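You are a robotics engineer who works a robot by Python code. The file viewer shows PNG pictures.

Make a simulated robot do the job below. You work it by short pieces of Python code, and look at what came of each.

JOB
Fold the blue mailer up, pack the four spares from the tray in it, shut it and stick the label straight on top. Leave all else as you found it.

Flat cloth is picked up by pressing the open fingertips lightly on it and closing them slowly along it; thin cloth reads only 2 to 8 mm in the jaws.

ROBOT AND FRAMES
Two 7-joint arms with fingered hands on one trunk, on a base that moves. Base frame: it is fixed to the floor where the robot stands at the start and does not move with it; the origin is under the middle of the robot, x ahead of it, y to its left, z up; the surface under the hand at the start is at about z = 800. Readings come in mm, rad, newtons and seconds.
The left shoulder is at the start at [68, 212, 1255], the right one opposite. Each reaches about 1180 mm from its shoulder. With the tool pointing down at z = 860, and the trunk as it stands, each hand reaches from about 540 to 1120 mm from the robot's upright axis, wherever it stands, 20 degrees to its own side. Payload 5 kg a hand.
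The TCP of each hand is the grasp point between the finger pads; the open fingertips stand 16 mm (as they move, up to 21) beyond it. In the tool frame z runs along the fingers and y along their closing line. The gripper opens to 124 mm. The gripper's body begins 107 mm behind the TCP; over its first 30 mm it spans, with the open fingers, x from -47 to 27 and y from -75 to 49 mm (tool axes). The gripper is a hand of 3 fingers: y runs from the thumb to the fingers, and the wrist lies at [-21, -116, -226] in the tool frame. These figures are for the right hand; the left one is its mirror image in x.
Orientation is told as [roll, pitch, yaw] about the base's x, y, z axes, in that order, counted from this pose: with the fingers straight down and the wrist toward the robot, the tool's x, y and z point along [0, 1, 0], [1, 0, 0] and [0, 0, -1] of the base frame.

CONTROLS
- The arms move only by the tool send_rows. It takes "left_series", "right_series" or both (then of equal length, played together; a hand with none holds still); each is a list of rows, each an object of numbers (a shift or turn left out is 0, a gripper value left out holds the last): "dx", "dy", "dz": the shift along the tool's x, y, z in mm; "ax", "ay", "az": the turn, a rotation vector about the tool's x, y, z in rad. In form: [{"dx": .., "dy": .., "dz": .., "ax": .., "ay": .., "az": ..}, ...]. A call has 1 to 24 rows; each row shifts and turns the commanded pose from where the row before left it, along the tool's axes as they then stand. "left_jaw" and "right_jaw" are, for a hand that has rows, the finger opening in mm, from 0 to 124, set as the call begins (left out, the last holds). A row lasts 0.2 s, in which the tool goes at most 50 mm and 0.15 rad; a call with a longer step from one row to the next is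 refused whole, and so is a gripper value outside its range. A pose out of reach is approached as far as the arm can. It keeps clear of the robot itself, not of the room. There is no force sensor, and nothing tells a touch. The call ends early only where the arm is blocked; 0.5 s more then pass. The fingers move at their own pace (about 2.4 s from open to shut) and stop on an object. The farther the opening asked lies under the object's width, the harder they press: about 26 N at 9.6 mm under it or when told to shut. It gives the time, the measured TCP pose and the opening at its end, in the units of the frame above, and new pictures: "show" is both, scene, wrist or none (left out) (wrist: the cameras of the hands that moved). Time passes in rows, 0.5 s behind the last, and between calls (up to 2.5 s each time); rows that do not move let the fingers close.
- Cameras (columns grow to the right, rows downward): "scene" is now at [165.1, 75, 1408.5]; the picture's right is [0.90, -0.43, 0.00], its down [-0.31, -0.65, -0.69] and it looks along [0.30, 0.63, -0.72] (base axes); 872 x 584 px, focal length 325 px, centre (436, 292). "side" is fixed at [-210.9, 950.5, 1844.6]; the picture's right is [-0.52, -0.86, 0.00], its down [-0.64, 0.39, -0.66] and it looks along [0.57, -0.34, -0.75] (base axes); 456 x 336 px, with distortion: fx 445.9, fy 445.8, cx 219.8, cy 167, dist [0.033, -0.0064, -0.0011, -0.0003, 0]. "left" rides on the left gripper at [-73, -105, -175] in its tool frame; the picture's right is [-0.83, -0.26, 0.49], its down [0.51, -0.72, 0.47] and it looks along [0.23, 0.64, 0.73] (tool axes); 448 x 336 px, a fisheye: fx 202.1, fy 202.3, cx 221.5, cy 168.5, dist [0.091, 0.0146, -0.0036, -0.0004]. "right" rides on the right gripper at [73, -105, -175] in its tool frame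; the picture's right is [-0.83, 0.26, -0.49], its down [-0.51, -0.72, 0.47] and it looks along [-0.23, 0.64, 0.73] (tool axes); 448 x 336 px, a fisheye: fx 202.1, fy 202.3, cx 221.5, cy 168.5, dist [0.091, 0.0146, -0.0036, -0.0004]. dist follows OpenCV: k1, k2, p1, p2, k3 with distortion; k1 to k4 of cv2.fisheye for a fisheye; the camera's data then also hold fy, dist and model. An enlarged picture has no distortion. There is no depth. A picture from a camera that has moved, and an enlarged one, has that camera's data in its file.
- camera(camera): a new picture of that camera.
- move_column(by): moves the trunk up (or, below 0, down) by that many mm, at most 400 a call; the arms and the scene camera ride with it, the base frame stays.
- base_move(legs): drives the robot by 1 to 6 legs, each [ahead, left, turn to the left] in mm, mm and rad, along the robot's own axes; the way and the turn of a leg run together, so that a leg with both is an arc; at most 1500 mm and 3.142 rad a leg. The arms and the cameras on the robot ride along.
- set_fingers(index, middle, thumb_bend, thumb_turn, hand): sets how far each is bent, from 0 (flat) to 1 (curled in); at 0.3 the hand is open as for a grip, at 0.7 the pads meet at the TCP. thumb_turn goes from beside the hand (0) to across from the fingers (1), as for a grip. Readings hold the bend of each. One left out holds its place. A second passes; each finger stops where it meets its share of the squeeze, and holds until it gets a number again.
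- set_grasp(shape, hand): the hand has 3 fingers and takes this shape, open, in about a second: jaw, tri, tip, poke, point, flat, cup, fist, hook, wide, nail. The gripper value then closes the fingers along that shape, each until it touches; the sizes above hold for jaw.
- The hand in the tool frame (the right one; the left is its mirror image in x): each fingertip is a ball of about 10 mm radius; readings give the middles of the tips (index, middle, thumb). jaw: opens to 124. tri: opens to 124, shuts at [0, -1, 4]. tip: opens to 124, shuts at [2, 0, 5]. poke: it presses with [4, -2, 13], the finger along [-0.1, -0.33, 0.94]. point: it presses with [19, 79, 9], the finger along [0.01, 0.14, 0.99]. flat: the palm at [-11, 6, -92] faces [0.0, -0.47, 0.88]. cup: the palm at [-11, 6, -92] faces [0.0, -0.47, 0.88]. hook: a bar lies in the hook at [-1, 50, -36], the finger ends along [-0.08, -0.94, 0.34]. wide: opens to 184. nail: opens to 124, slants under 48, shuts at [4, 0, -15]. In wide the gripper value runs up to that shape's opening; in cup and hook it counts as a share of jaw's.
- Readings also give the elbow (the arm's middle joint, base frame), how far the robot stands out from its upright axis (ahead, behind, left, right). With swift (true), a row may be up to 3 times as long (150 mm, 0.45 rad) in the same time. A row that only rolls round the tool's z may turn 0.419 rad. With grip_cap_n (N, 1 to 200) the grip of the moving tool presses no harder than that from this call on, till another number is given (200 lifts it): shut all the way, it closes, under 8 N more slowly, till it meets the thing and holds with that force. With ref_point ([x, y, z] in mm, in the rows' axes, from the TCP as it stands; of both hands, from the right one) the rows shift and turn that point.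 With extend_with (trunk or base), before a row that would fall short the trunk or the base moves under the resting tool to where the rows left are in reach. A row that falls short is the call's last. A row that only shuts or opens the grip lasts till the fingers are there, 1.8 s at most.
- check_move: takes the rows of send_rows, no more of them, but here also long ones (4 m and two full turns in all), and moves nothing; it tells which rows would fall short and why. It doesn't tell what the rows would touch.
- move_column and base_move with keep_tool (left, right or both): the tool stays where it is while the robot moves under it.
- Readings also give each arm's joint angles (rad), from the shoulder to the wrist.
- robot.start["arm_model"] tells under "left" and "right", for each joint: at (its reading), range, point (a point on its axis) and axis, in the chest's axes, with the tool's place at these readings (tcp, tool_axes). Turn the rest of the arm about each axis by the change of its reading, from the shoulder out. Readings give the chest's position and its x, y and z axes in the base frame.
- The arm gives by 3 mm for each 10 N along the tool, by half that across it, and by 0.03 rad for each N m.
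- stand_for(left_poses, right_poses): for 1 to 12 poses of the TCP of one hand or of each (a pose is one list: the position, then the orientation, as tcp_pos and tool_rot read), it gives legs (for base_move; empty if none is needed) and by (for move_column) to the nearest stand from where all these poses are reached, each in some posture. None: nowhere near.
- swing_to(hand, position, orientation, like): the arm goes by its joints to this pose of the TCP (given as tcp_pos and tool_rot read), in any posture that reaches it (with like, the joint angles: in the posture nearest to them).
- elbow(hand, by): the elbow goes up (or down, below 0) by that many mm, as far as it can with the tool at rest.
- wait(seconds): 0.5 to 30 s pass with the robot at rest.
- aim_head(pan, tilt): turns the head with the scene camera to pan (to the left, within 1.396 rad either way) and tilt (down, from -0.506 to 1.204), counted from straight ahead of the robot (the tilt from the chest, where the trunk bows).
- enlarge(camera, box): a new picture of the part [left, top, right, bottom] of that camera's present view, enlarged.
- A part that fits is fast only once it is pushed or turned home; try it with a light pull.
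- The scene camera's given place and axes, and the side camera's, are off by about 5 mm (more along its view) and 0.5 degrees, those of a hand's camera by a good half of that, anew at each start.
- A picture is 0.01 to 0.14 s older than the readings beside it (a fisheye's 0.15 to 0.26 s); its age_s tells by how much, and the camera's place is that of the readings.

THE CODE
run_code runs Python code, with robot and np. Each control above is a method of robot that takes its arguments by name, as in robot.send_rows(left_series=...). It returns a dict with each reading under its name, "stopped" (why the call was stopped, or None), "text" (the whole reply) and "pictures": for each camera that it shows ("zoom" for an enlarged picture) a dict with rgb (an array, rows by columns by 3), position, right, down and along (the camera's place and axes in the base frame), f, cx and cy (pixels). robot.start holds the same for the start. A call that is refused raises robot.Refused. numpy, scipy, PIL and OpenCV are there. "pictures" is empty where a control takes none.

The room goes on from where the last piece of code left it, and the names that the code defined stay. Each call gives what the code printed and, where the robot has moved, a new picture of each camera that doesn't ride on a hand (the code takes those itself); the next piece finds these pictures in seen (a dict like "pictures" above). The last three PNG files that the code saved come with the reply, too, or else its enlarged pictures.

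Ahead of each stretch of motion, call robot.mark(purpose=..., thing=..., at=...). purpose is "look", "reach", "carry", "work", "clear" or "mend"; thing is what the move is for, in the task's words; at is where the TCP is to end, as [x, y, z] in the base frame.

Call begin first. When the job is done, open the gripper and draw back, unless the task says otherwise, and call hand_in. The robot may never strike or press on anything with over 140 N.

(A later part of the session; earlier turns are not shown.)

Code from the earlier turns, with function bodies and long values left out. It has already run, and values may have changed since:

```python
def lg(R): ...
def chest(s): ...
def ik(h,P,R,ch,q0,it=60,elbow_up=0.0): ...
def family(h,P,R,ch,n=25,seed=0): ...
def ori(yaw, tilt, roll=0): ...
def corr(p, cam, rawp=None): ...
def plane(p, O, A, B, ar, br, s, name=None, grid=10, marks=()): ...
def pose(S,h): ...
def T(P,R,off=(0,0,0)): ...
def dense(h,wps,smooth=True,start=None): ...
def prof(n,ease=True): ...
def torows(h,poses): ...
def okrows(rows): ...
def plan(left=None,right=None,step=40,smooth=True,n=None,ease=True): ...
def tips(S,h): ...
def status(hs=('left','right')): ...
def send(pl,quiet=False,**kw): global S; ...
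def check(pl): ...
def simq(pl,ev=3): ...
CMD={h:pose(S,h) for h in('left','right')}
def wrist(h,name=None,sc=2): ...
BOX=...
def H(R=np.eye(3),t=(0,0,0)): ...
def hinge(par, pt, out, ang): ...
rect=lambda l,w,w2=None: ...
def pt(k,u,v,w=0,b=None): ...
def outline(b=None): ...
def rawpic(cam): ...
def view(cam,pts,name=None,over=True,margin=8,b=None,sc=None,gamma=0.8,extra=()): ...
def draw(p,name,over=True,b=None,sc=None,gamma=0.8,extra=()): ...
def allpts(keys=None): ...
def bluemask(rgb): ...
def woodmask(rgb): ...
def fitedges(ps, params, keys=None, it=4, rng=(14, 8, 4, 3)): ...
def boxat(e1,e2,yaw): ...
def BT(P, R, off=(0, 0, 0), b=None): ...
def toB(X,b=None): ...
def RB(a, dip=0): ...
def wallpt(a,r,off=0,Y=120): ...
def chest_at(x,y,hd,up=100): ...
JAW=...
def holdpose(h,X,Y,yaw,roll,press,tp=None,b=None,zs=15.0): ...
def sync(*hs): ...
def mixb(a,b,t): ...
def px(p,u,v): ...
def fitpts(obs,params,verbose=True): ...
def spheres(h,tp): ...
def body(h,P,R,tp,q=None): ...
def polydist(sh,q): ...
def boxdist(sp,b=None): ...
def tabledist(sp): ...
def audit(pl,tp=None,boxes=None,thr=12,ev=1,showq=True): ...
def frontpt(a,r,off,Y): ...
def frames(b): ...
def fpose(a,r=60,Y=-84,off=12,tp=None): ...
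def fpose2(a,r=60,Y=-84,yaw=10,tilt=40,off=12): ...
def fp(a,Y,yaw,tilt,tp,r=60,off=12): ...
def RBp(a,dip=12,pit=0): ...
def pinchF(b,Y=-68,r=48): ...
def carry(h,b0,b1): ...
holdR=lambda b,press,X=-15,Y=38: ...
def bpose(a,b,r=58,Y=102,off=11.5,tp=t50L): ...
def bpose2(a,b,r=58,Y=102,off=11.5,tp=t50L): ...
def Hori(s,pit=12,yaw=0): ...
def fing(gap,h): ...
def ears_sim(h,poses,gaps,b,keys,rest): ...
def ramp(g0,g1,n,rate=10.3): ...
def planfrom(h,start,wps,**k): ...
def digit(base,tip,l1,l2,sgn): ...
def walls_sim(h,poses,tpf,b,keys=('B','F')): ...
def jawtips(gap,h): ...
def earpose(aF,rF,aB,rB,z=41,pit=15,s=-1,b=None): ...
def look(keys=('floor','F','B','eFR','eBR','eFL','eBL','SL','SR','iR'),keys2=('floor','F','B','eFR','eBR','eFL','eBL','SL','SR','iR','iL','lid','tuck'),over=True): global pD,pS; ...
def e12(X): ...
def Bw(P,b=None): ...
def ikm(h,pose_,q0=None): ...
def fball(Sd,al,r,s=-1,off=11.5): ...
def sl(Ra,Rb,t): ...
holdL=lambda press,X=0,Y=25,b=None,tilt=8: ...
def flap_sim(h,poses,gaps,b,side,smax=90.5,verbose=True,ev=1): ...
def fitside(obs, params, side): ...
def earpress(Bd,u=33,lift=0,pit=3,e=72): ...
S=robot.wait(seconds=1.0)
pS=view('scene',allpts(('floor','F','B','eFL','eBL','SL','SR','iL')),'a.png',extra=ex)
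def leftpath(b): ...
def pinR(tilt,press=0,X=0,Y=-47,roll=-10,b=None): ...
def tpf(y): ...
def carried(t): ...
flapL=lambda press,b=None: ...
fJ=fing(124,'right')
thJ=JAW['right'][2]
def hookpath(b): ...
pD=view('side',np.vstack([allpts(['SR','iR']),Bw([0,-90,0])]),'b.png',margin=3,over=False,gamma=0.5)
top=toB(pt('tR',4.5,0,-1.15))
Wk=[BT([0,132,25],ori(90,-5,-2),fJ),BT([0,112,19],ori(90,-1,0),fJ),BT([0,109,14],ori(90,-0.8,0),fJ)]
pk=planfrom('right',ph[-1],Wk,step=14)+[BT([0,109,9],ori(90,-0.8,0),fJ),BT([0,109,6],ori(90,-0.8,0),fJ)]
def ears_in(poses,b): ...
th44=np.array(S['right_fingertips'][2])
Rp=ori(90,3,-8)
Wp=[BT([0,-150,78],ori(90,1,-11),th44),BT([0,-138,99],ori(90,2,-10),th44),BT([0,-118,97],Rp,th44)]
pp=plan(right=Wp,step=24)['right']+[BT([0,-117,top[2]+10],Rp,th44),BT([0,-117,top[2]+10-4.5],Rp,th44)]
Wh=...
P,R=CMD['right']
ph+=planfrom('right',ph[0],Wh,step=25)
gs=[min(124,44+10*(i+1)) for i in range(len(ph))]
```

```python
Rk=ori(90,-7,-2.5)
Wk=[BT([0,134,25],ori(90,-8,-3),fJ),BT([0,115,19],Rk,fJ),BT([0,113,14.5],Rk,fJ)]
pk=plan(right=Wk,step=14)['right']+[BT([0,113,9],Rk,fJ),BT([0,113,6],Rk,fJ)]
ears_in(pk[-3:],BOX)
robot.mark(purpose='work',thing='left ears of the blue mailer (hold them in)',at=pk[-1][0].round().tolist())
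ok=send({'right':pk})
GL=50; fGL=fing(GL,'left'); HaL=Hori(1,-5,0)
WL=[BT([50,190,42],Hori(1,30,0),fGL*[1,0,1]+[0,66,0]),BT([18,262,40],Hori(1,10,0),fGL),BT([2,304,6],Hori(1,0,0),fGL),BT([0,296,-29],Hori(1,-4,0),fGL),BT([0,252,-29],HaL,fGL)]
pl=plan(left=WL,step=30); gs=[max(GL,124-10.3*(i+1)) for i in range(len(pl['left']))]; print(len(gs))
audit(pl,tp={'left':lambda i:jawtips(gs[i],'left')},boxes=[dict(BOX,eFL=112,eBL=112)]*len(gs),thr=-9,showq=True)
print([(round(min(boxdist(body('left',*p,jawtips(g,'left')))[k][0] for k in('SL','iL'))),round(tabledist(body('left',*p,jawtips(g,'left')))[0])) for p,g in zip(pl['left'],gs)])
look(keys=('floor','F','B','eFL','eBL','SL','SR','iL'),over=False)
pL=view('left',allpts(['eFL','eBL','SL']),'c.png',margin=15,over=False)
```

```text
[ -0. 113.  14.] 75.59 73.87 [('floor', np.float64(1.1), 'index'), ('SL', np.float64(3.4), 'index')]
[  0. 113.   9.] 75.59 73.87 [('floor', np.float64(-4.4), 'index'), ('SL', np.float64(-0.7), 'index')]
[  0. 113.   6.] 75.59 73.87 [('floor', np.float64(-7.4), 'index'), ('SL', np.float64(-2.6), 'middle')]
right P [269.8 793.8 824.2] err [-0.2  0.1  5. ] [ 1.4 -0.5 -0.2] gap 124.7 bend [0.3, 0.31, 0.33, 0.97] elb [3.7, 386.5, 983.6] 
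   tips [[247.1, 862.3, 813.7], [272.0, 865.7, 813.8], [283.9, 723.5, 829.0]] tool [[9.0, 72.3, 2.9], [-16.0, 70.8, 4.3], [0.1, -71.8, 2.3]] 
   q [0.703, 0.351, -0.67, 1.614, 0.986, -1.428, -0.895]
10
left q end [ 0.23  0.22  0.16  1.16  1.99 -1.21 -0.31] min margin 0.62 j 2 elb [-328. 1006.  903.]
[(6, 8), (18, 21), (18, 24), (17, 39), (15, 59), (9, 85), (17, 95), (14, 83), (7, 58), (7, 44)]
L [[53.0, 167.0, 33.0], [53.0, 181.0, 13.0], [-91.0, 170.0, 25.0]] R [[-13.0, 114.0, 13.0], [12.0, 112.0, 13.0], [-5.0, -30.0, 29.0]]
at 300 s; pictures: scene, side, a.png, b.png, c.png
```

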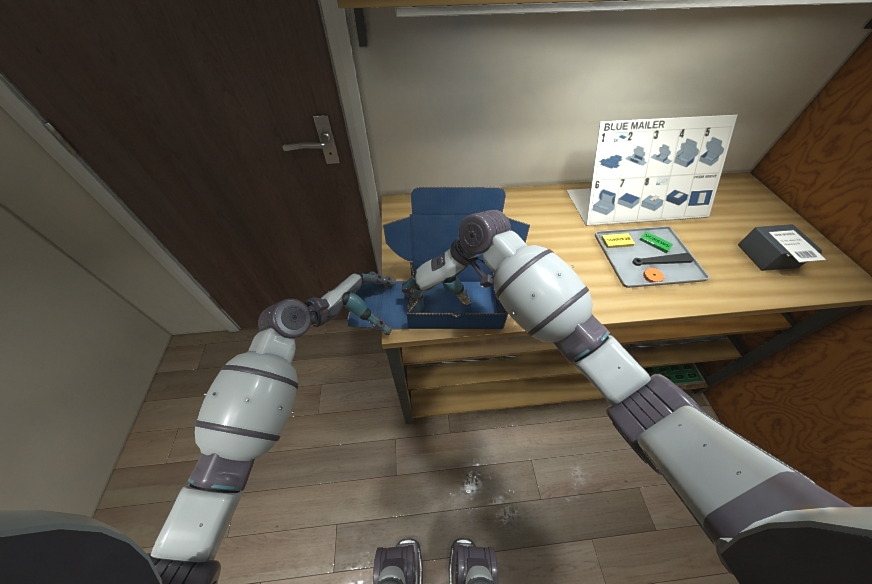

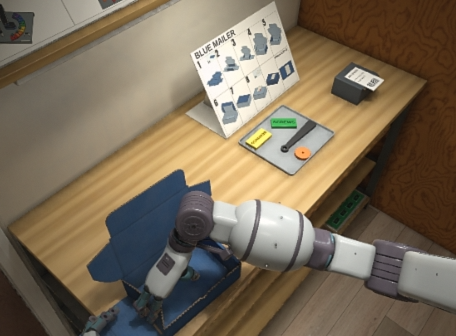

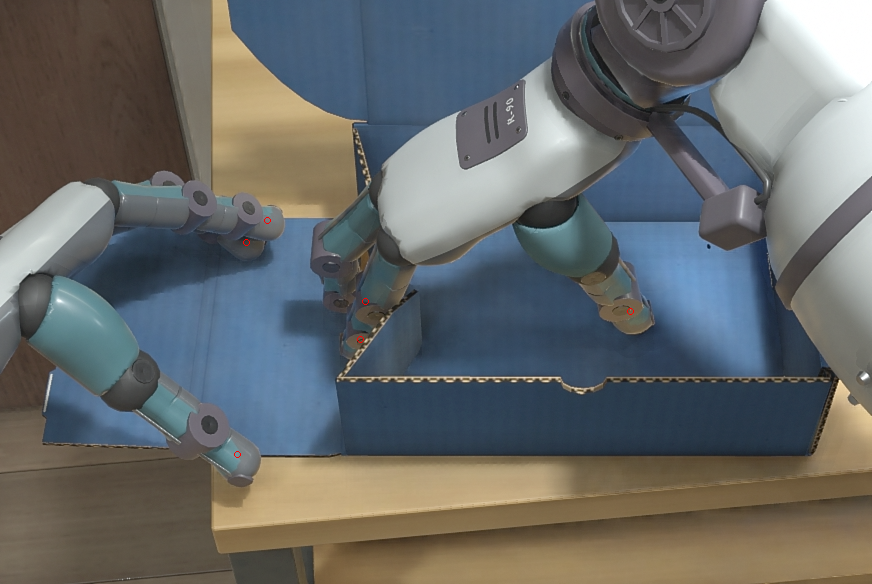

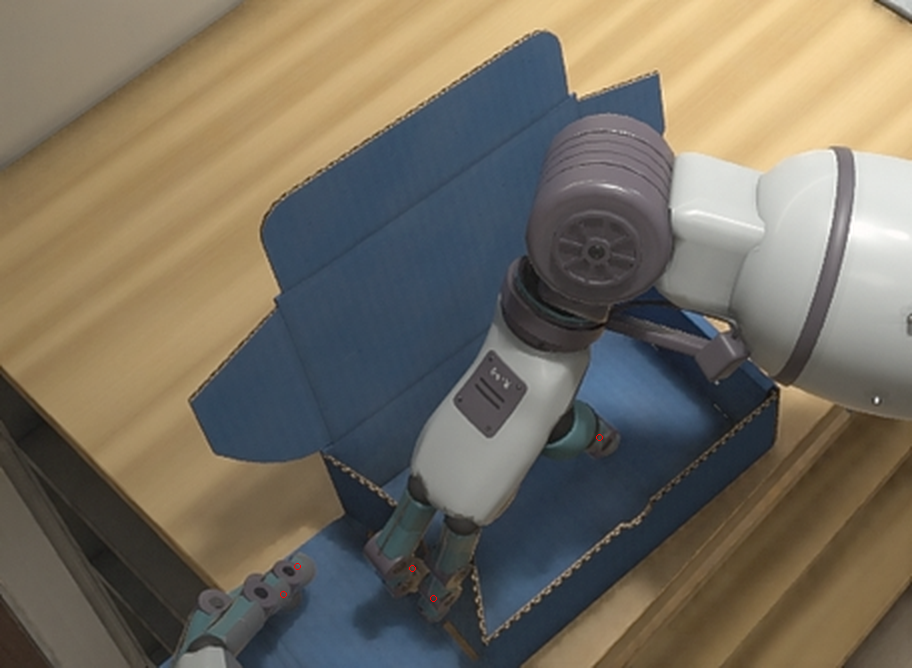

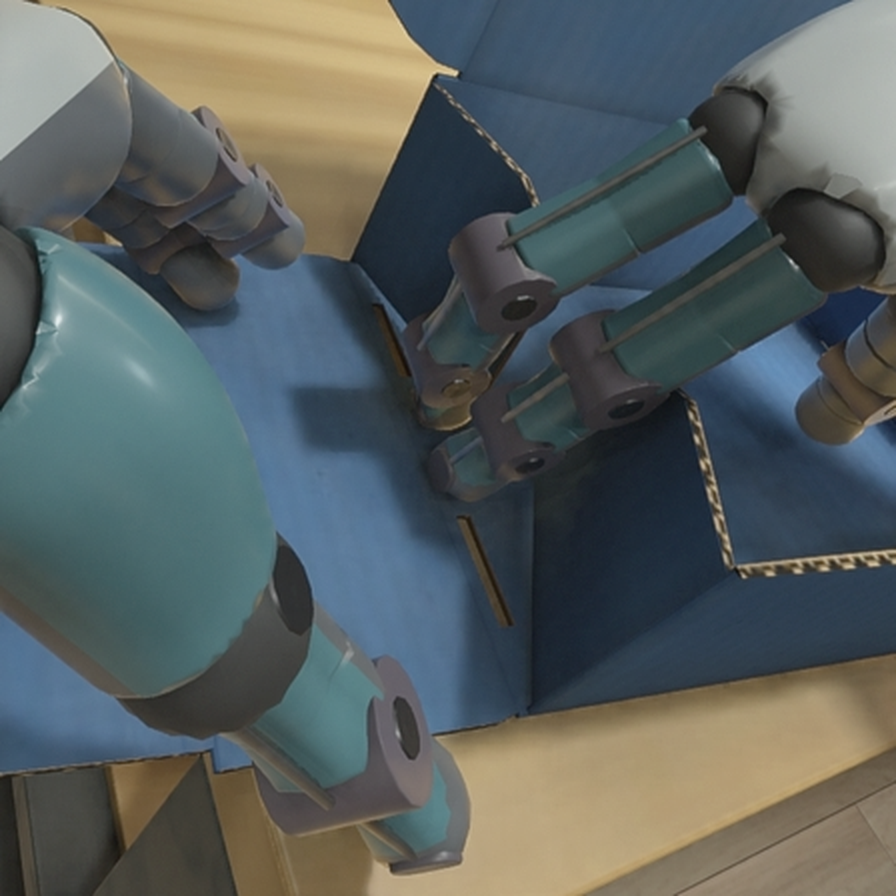

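```python
RmL=ori(-90,50,0)
rows=[(10,3,45,sl(HaL,RmL,0.12)),(31,7,45,sl(HaL,RmL,0.42)),(57,11,47,sl(HaL,RmL,0.76))]
W1=[BT([0,*fball(a,b_,r,1)],R,fGL) for a,b_,r,R in rows]
q1=planfrom('left',pl['left'][-1],W1,step=36); print(len(q1))
KK=[155,700,700]
bb=flap_sim('left',pl['left'][-1:]+q1,[GL]*(1+len(q1)),dict(BOX,eFL=115,eBL=115),'L',ev=2)
Br=body('right',*pose(S,'right'),S['right_fingertips']); print([(k,round(d,1),l) for k,(d,l) in boxdist(Br,bb[-1]).items() if k in('SL','iL','tL')])
check({'left':pl['left']+q1})
```

```text
11
0 g50 S-0 a-0  | out index d48.3 u133 v-0 w-18 | in index d6.5 u72 v-8 w-19 [] 
2 g50 S13 a2  | out index d43.3 u130 v2 w-9 | in index d-0.0 u47 v2 w-11 [] 
4 g50 S26 a5  | out middle d42.1 u122 v-5 w-27 | in index d-0.0 u48 v5 w-11 [] 
6 g50 S35 a6  | out middle d40.5 u123 v-7 w-22 | in index d-0.0 u49 v7 w-11 [] 
8 g50 S46 a8  | out middle d39.2 u125 v-9 w-15 | in index d-0.1 u50 v10 w-11 [] 
10 g50 S56 a10  | out middle d39.7 u127 v-11 w-9 | in index d-0.1 u50 v11 w-11 [] 
11 g50 S58 a10  | out middle d40.2 u127 v-11 w-8 | in index d-0.1 u51 v11 w-11 [] 
[('SL', np.float64(0.2), 'index'), ('tL', np.float64(37.3), 'index'), ('iL', np.float64(41.0), 'index')]
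21 rows: every row is in reach
left fingertips at the last pose, as now bent (base frame): [[249.0, 925.0, 944.0], [270.0, 931.0, 936.0], [190.0, 989.0, 830.0]]
at 300 s; pictures: scene, side
```

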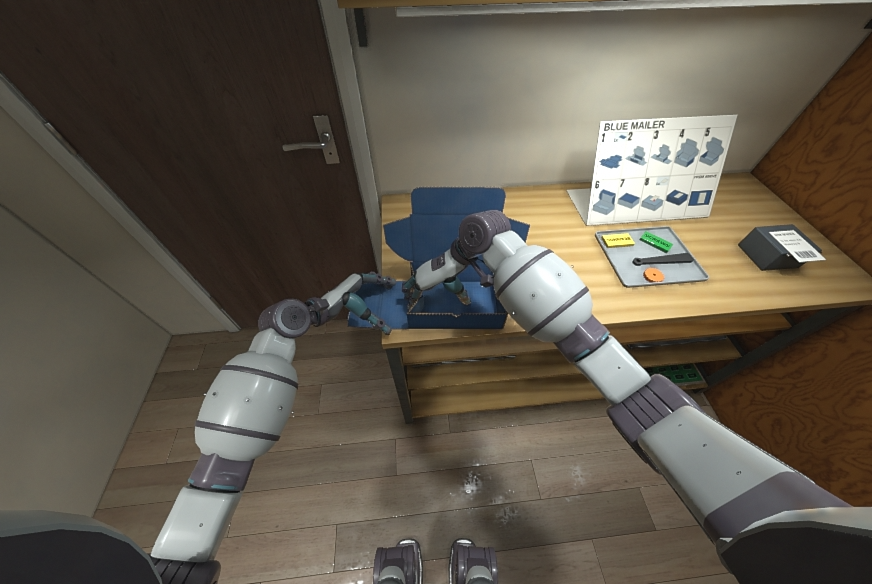

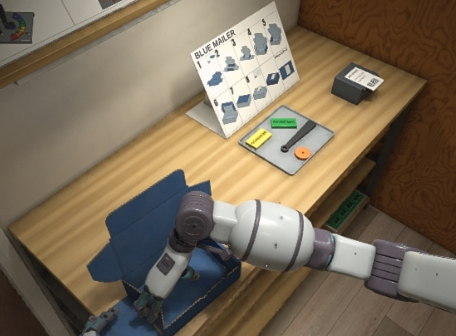

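```python
robot.mark(purpose='reach',thing='left side flap of the blue mailer',at=pl['left'][-1][0].round().tolist())
ok=send(pl,left_jaw=GL,quiet=True)
rows=[(10,3,45,sl(HaL,RmL,0.12)),(31,7,45,sl(HaL,RmL,0.42)),(49,10,46,sl(HaL,RmL,0.66))]
q1=plan(left=[BT([0,*fball(a,b_,r,1)],R,fGL) for a,b_,r,R in rows],step=36)['left']
robot.mark(purpose='work',thing='left side wall of the blue mailer',at=q1[-1][0].round().tolist())
if ok: ok=send({'left':q1})
BOX.update(SL=51,tL=5,iL=5,eFL=112,eBL=112); status(['right'])
look(keys=('floor','F','B','eFL','eBL','SL','SR','iL'))
```

```text
left P [215.5 972.4 875. ] err [-1.3  1.1 -1.1] [-0.1  0.   0.4] gap 50.3 bend [0.54, 0.54, 0.54, 1.0] elb [-249.5, 1044.9, 926.4] 
   tips [[229.9, 954.6, 903.2], [247.6, 961.6, 891.5], [194.8, 980.2, 846.6]] tool [[-7.6, 35.2, 4.8], [14.7, 34.4, 4.3], [-0.2, -35.8, 4.0]] 
   q [0.426, 0.269, 0.105, 1.255, 1.918, -1.564, -1.075]
right P [269.6 792.9 825. ] err [-0.4 -0.8  5.8] [ 1.4 -0.4 -0.1] gap 124.8 bend [0.29, 0.3, 0.33, 0.97] elb [1.4, 379.3, 984.0] 
   tips [[247.0, 861.3, 813.9], [271.4, 865.9, 814.3], [283.7, 722.6, 829.8]] tool [[8.9, 72.3, 3.5], [-15.9, 71.9, 4.5], [0.1, -71.8, 2.3]] 
   q [0.707, 0.353, -0.668, 1.62, 0.988, -1.431, -0.897]
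L [[-11.0, 208.0, 103.0], [8.0, 211.0, 91.0], [-40.0, 240.0, 46.0]] R [[-13.0, 113.0, 13.0], [12.0, 112.0, 14.0], [-6.0, -30.0, 29.0]]
at 306 s; pictures: scene, side, a.png, b.png
```

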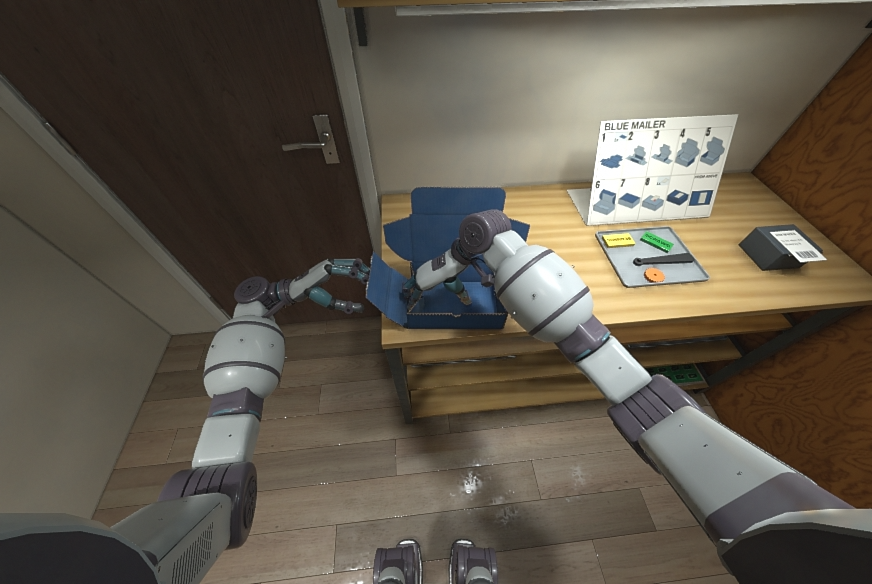

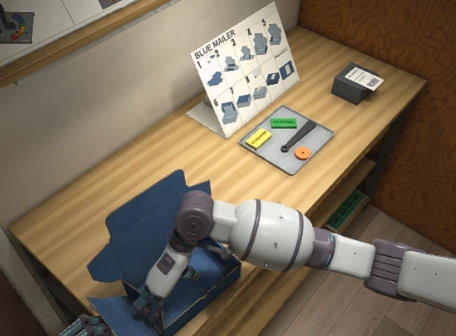

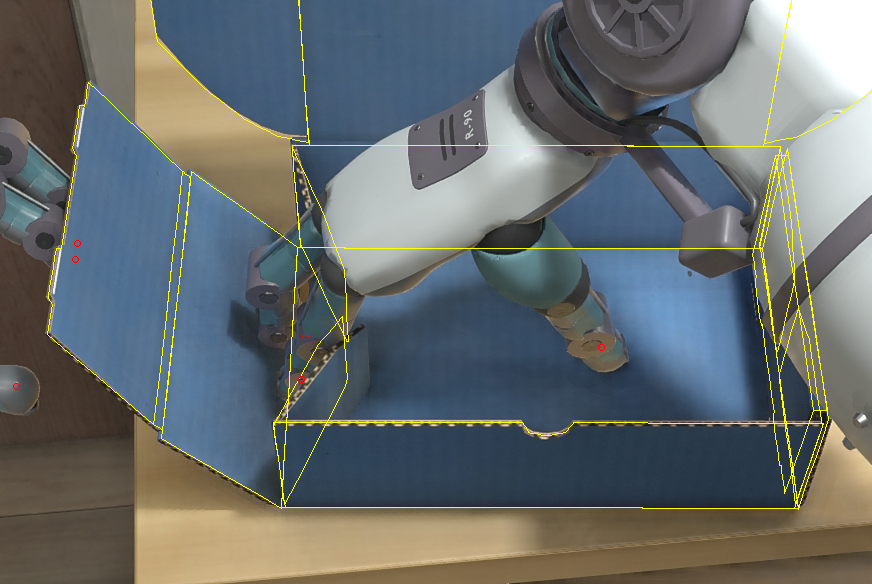

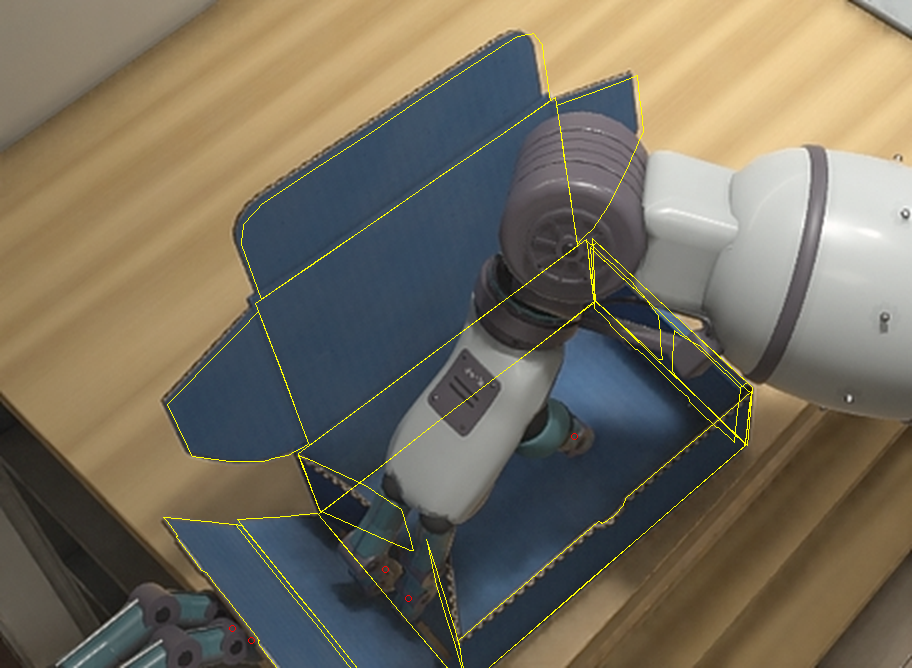

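```python
thJ=np.array([0.1,-71.8,2.3]); P,R=BT([0,113,6],ori(90,-0.8,-2.5),fJ); t0=toB(P+R@thJ); print(t0)
def pinT(tilt,press=7.5): return BT([t0[0],t0[1]-10*np.radians(tilt),13-press],ori(90,tilt,-2.5-tilt*0.08),thJ)
rk=[BT([0,113,6],ori(90,-4,-2.5),fJ),(P,R)]+[pinT(t) for t in(4,11,18,25,32,38,43,45)]
rows=[(65,11,48,sl(HaL,RmL,0.85)),(80,12,50,RmL)]
q2=plan(left=[BT([0,*fball(a,b_,r,1)],R_,fGL) for a,b_,r,R_ in rows],n=6)['left']; print(len(q2))
q2=[CMD['left']]*(len(rk)-len(q2))+q2
pl={'right':rk,'left':q2}; print(okrows(torows('right',rk)))
bb=flap_sim('left',q2,[GL]*len(q2),dict(BOX),'L',verbose=False)
for p,b in zip(rk,bb):
    sp=body('right',*p,JAW['right']); print(toB(p[0]+p[1]@fJ).round(),round(b['SL']),[(k,round(d,1),l) for k,(d,l) in boxdist(sp,b).items() if d<25 and k not in('floor','eFL','eBL')])
check(pl)
rows=[(90,20,51,ori(-90,46,2)),(90,45,51,ori(-90,36,5)),(90,65,50,ori(-90,28,8)),(90,80,49,ori(-90,22,10)),(90,97,47,ori(-90,16,11)),(90,115,48,ori(-90,11,12)),(90,131,54,ori(-90,6,13))]
q3=planfrom('left',q2[-1],[BT([0,*fball(a,b_,r,1)],R_,fGL) for a,b_,r,R_ in rows],step=18); print(len(q3))
KK=[155,400,400]; bb3=flap_sim('left',q2[-1:]+q3,[GL]*(1+len(q3)),dict(bb[-1],eFL=92,eBL=92),'L',ev=2)
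tc=JAW['right'].copy(); tc[:2]=jawtips(0,'right')[:2]; Br=body('right',*rk[-1],tc)
print([round(boxdist(Br,b)['iL'][0]) for b in bb3]); print([round((np.linalg.norm(Br[:,None,:3]-body('left',*p,jawtips(GL,'left'))[None,:,:3],axis=2)-Br[:,None,3]-body('left',*p,jawtips(GL,'left'))[None,:,3]).min()) for p in q3])
```

```text
[ -4.11 -30.76   9.68]
6
True
[  0. 113.   6.] 51 [('SL', np.float64(-2.6), 'middle')]
[  0. 113.   6.] 51 [('SL', np.float64(-2.6), 'middle')]
[ -1. 112.  14.] 51 [('SL', np.float64(2.8), 'index')]
[ -2. 109.  31.] 51 [('SL', np.float64(16.2), 'index')]
[ -3. 103.  48.] 53 []
[-5. 96. 65.] 59 []
[-7. 87. 80.] 64 []
[-9. 77. 93.] 70 [('SR', np.float64(22.6), 'wrist'), ('tR', np.float64(22.6), 'wrist'), ('iR', np.float64(24.0), 'wrist')]
[-10.  68. 102.] 77 [('SR', np.float64(17.9), 'wrist'), ('tR', np.float64(17.5), 'thumb'), ('iR', np.float64(17.5), 'thumb')]
[-11.  64. 106.] 81 [('eFR', np.float64(21.8), 'thumb'), ('SR', np.float64(16.7), 'wrist'), ('tR', np.float64(13.6), 'thumb'), ('iR', np.float64(13.6), 'thumb')]
10 rows: every row is in reach
left fingertips at the last pose, as now bent (base frame): [[242.0, 892.0, 934.0], [264.0, 899.0, 934.0], [239.0, 939.0, 880.0]]
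right fingertips at the last pose, as now bent (base frame): [[245.0, 812.0, 909.0], [270.0, 816.0, 908.0], [286.0, 714.0, 807.0]]
14
0 g50 S79 a14  | out thumb d43.8 u91 v4 w-54 | in middle d-0.1 u50 v-12 w-11 [] 
2 g50 S89 a19  | out thumb d32.9 u85 v2 w-44 | in middle d-0.1 u51 v-12 w-11 [] 
4 g50 S90 a36  | out thumb d21.9 u86 v1 w-33 | in index d-0.1 u50 v12 w-11 [] 
6 g50 S90 a53  | out thumb d13.3 u85 v-0 w-24 | in index d-0.2 u49 v12 w-11 [] 
8 g50 S90 a73  | out thumb d5.9 u79 v-1 w-18 | in index d-0.3 u48 v12 w-11 [] 
10 g50 S90 a94  | out thumb d4.1 u70 v0 w-16 | in index d-0.4 u46 v12 w-11 [] 
12 g50 S88 a121  | out thumb d2.5 u56 v2 w-15 | in index d-0.4 u51 v12 w-11 [] 
14 g50 S85 a132  | out thumb d-0.1 u48 v3 w-12 | in index d-0.3 u61 v12 w-11 [] 
[104, 100, 90, 81, 69, 58, 46, 35, 26, 18, 13, 11, 24, 34, 38]
[111, 96, 85, 77, 69, 61, 53, 46, 41, 35, 30, 25, 22, 20]
at 306 s; pictures: scene, side
```

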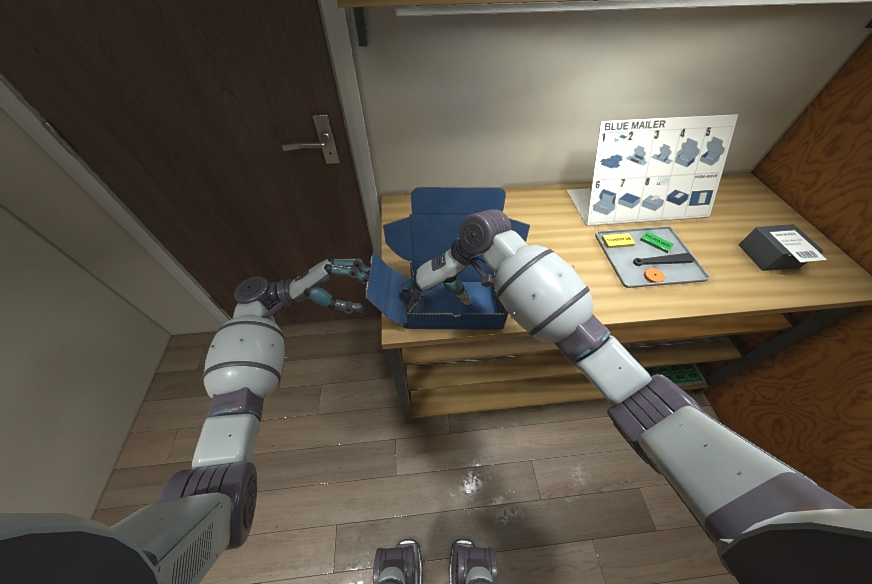

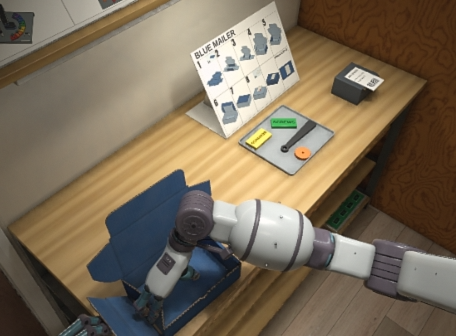

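```python
robot.mark(purpose='work',thing='left side wall of the blue mailer',at=q2[-1][0].round().tolist())
ok=send(pl)
if ok: S=robot.set_fingers(index=0.76,middle=0.76,hand='right'); print(S['stopped']); status(['right'])
BOX.update(SL=79,tL=6,iL=6,eFL=88,eBL=88)
look(keys=('floor','F','B','eFL','eBL','SL','SR','iL'))
pR=view('right',allpts(['eFL','eBL','SL']),'c.png',margin=15)
```

```text
right P [270.9 757.7 866.6] err [-0.5 -4.1  8.5] [-1.5 -0.9 -0.5] gap 121.0 bend [0.31, 0.3, 0.17, 1.0] elb [-78.1, 362.6, 941.5] 
   tips [[246.1, 808.3, 910.9], [269.2, 814.6, 914.1], [286.1, 711.0, 817.1]] tool [[8.9, 71.0, 4.2], [-15.2, 72.4, 5.0], [0.3, -69.6, 2.8]] 
   q [0.482, 0.332, -0.253, 1.454, 1.763, -1.365, -1.548]
left P [244.4 919.8 909.5] err [ 0.1  0.9 -0.8] [-0.1  0.   0.2] gap 49.1 bend [0.53, 0.54, 0.54, 1.0] elb [-209.1, 1044.9, 939.0] 
   tips [[240.7, 891.6, 932.9], [264.2, 897.5, 933.3], [240.0, 939.2, 879.5]] tool [[-9.5, 35.1, 5.6], [14.7, 34.9, 4.7], [-0.2, -35.8, 4.0]] 
   q [0.508, 0.26, 0.0, 1.377, 1.777, -1.627, -1.431]
None
right P [272.3 757.6 866.6] err [ 0.9 -4.2  8.5] [-1.7 -1.1 -0.5] gap 71.4 bend [0.68, 0.68, 0.36, 0.97] elb [-79.0, 364.7, 939.7] 
   tips [[258.5, 769.2, 873.2], [284.0, 773.6, 881.4], [287.7, 708.6, 816.0]] tool [[10.3, 15.7, 3.9], [-16.3, 18.6, -0.4], [0.8, -72.1, 2.3]] 
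   q [0.482, 0.333, -0.253, 1.456, 1.761, -1.365, -1.548]
L [[-13.0, 144.0, 133.0], [11.0, 145.0, 133.0], [-4.0, 190.0, 79.0]] R [[-21.0, 20.0, 73.0], [5.0, 19.0, 81.0], [-5.0, -45.0, 15.0]]
at 311 s; pictures: scene, side, a.png, b.png, c.png
```

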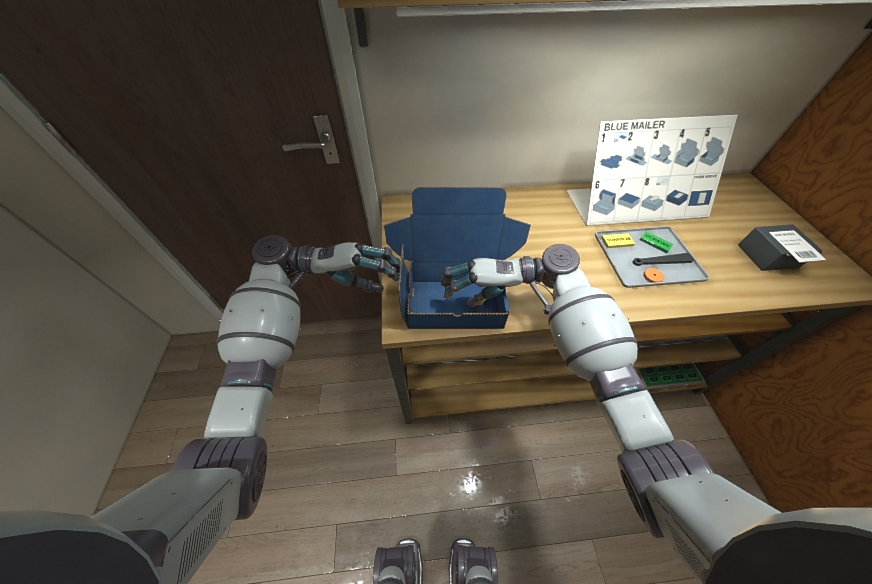

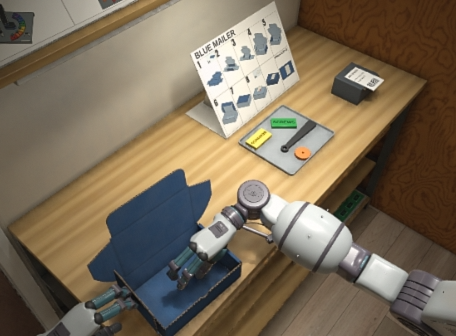

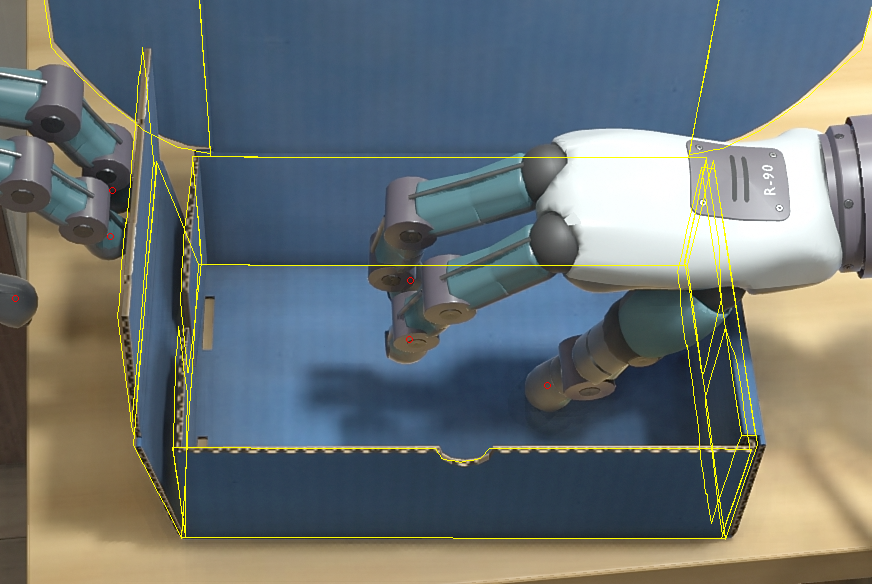

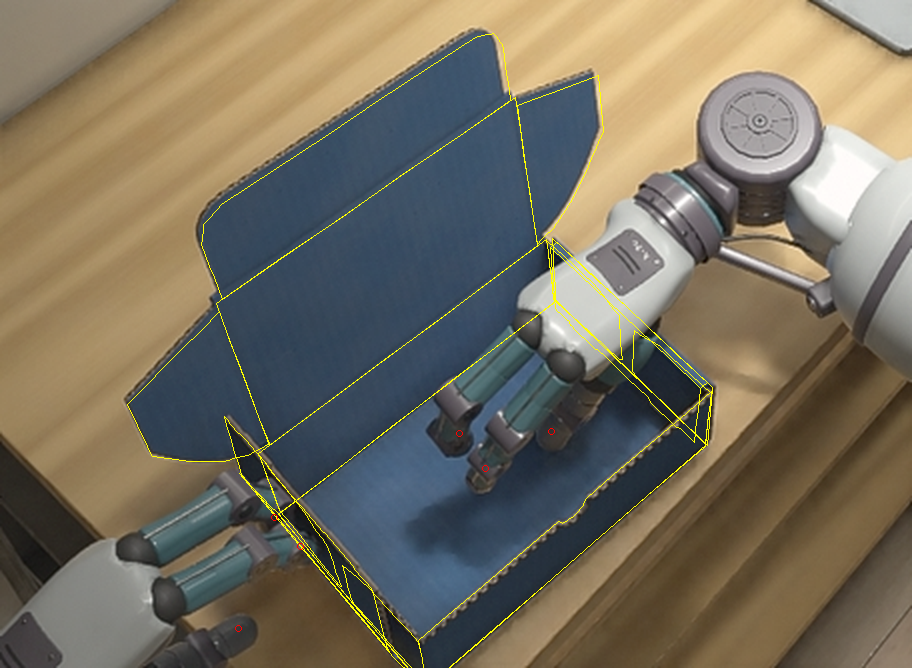

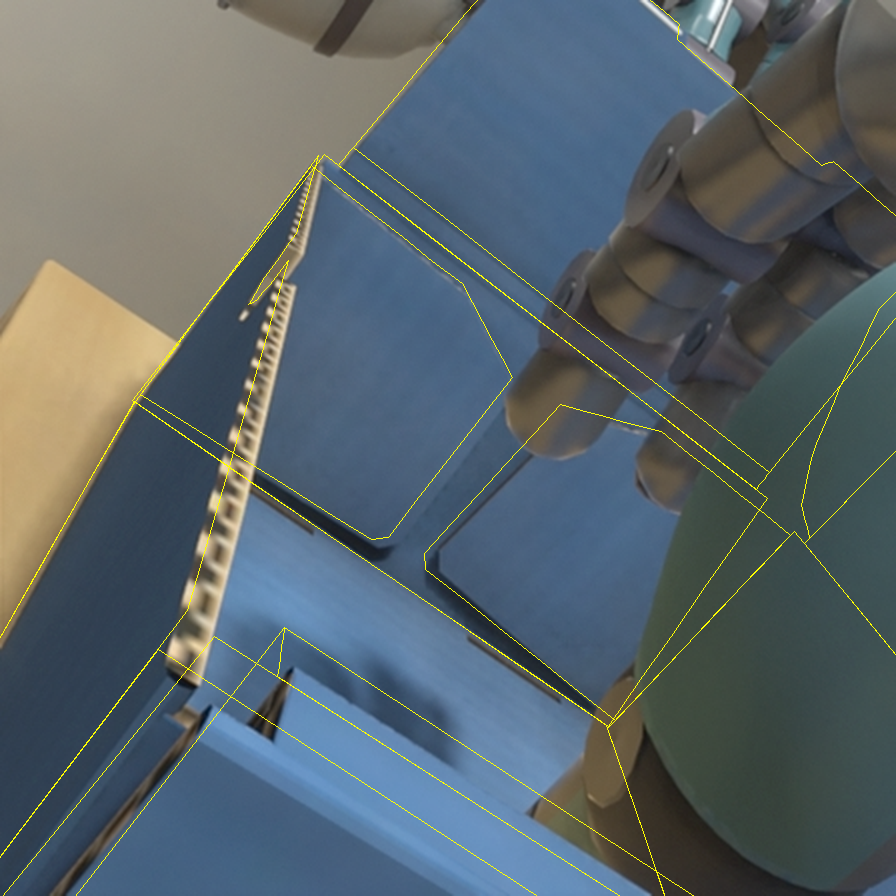

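```python
P,R=CMD['right']; rr=[(P+[0,0,3*min(1,(i+1)/3)],R) for i in range(len(q3))]
robot.mark(purpose='work',thing='left inner wall of the blue mailer',at=q3[-1][0].round().tolist())
ok=send({'left':q3,'right':rr})
BOX.update(SL=88,tL=65,iL=65,eFL=90,eBL=90)
look(keys=('floor','F','B','eFL','eBL','SL','SR','iL'))
pR=view('right',allpts(['eFL','eBL','SL','iL']),'c.png',margin=15)
```

```text
left P [257.2 852.9 856.2] err [-0.9  0.8  1.4] [-0.2  0.1  0.2] gap 49.5 bend [0.54, 0.54, 0.54, 1.0] elb [-211.5, 1062.2, 941.7] 
   tips [[255.8, 817.1, 852.9], [278.8, 821.5, 858.6], [251.4, 887.6, 848.5]] tool [[-9.4, 34.4, 5.0], [14.7, 34.9, 4.7], [-0.2, -35.8, 4.0]] 
   q [0.513, 0.319, -0.365, 1.745, 1.03, -1.412, -1.166]
right P [272.  760.1 868.1] err [ 0.6 -1.7  7. ] [-1.3 -1.  -0.3] gap 52.7 bend [0.76, 0.76, 0.35, 0.99] elb [-80.7, 365.0, 939.2] 
   tips [[266.2, 750.1, 867.8], [289.0, 753.4, 872.6], [287.8, 710.6, 816.8]] tool [[7.7, -5.8, -6.4], [-15.7, -5.4, -8.8], [0.7, -73.0, 1.8]] 
   q [0.482, 0.332, -0.251, 1.454, 1.768, -1.368, -1.552]
L [[-14.0, 68.0, 52.0], [10.0, 67.0, 58.0], [-3.0, 138.0, 48.0]] R [[-17.0, 0.0, 67.0], [6.0, -1.0, 72.0], [-4.0, -43.0, 16.0]]
at 314 s; pictures: scene, side, a.png, b.png, c.png
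```

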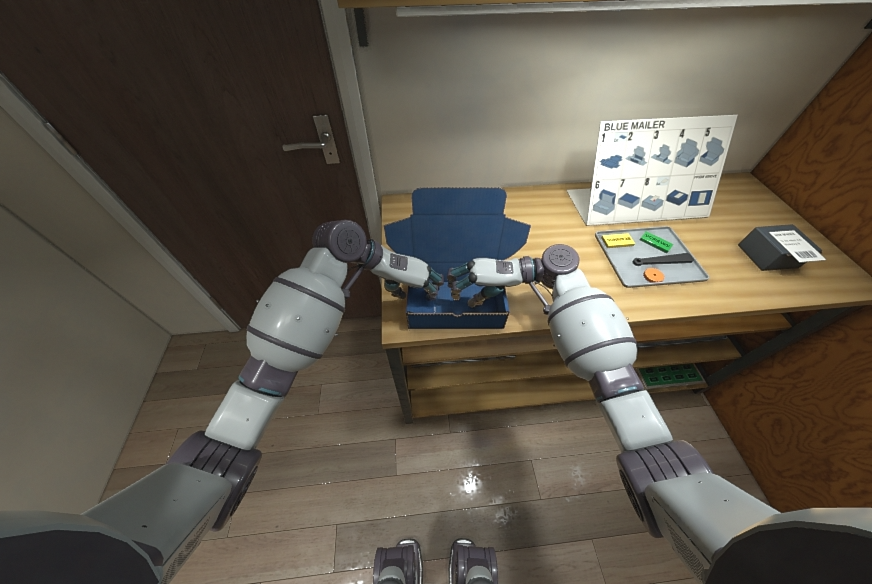

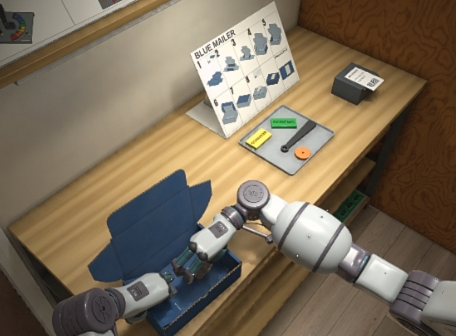

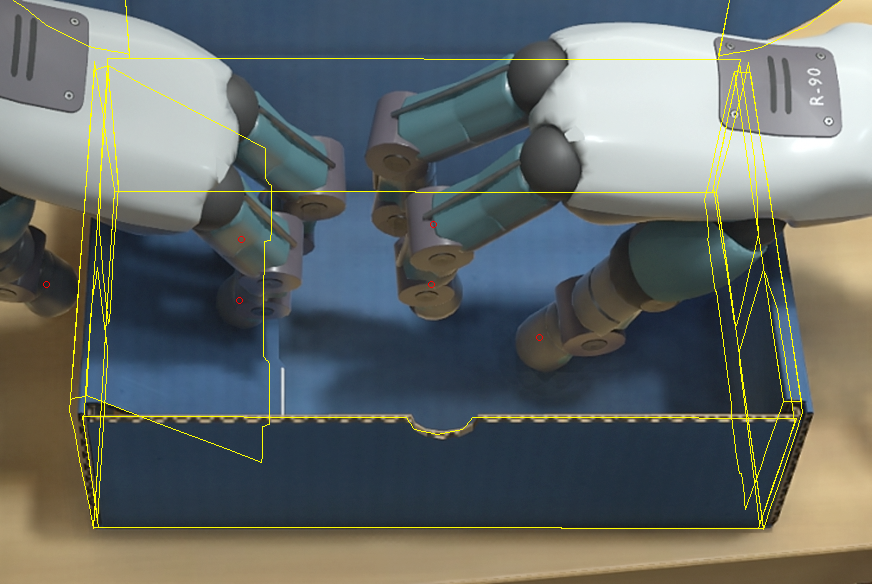

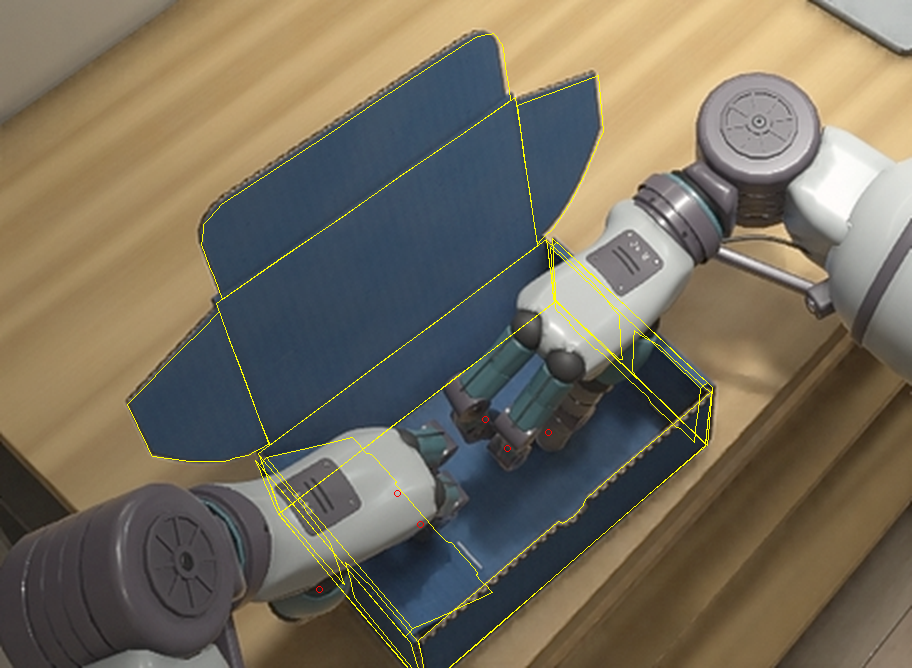

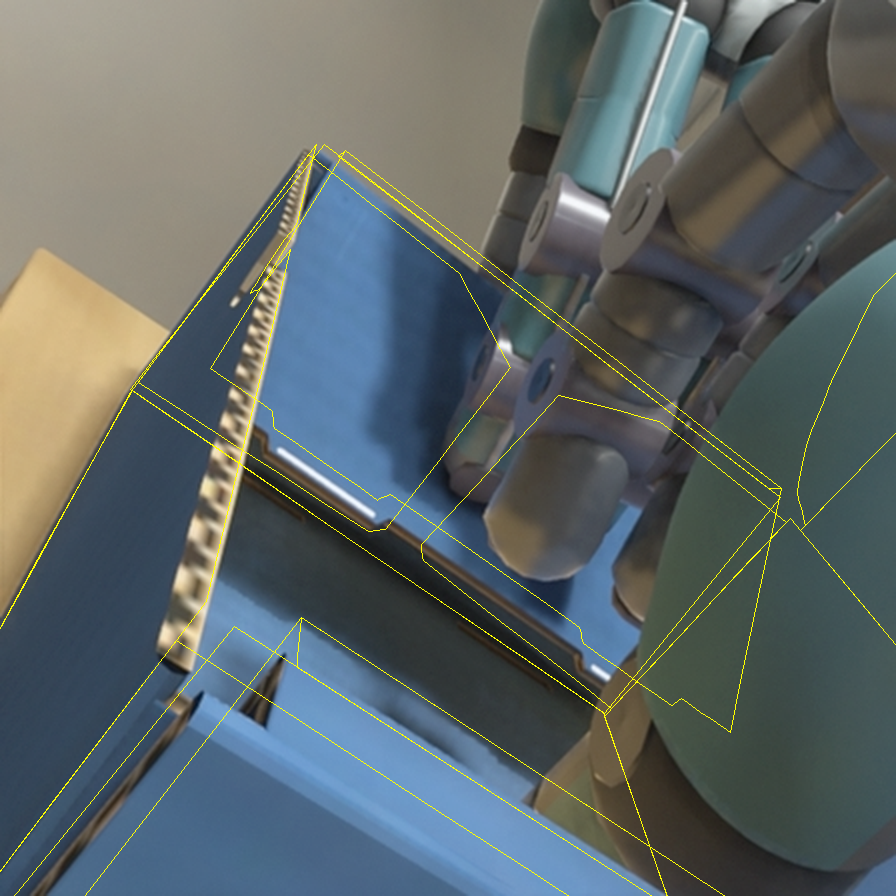

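```python
N=15; u=np.arange(1,N+1)/N
gs2=50-41*u; zs2=np.interp(u,[0,0.25,0.6,1],[48,40,31,27]); ts=6*(1-u); ty=np.interp(u,[0,0.15,1],[137,133.5,131.6])
pf=[BT([0,y,z_-2*uu],ori(-90,t,13),jawtips(g,'left')[2]) for g,z_,t,y,uu in zip(gs2,zs2,ts,ty,u)]
robot.mark(purpose='work',thing='left inner wall of the blue mailer (lock its tabs)',at=pf[-1][0].round().tolist())
ok=send({'left':pf},left_jaw=0)
BOX.update(SL=90,tL=90,iL=90)
look(keys=('floor','F','B','eFL','eBL','SL','SR','iL'))
pR=view('right',allpts(['eFL','eBL','SL','iL']),'c.png',margin=8,over=False,gamma=0.55)
```

```text
left P [259.7 864.3 836.6] err [ 1.4 -3.2  8.2] [-0.6 -0.1  0. ] gap 23.4 bend [0.63, 0.64, 0.63, 1.0] elb [-211.5, 1064.1, 946.5] 
   tips [[256.7, 842.1, 830.1], [279.2, 847.9, 836.3], [256.9, 879.9, 834.4]] tool [[-8.8, 21.0, 4.9], [15.2, 20.1, 4.0], [0.0, -15.9, 2.1]] 
   q [0.524, 0.333, -0.407, 1.728, 0.949, -1.41, -1.143]
L [[-7.0, 92.0, 30.0], [16.0, 93.0, 36.0], [0.0, 129.0, 34.0]] R [[-19.0, -1.0, 67.0], [4.0, -3.0, 72.0], [-6.0, -44.0, 16.0]]
at 317 s; pictures: scene, side, a.png, b.png, c.png
```

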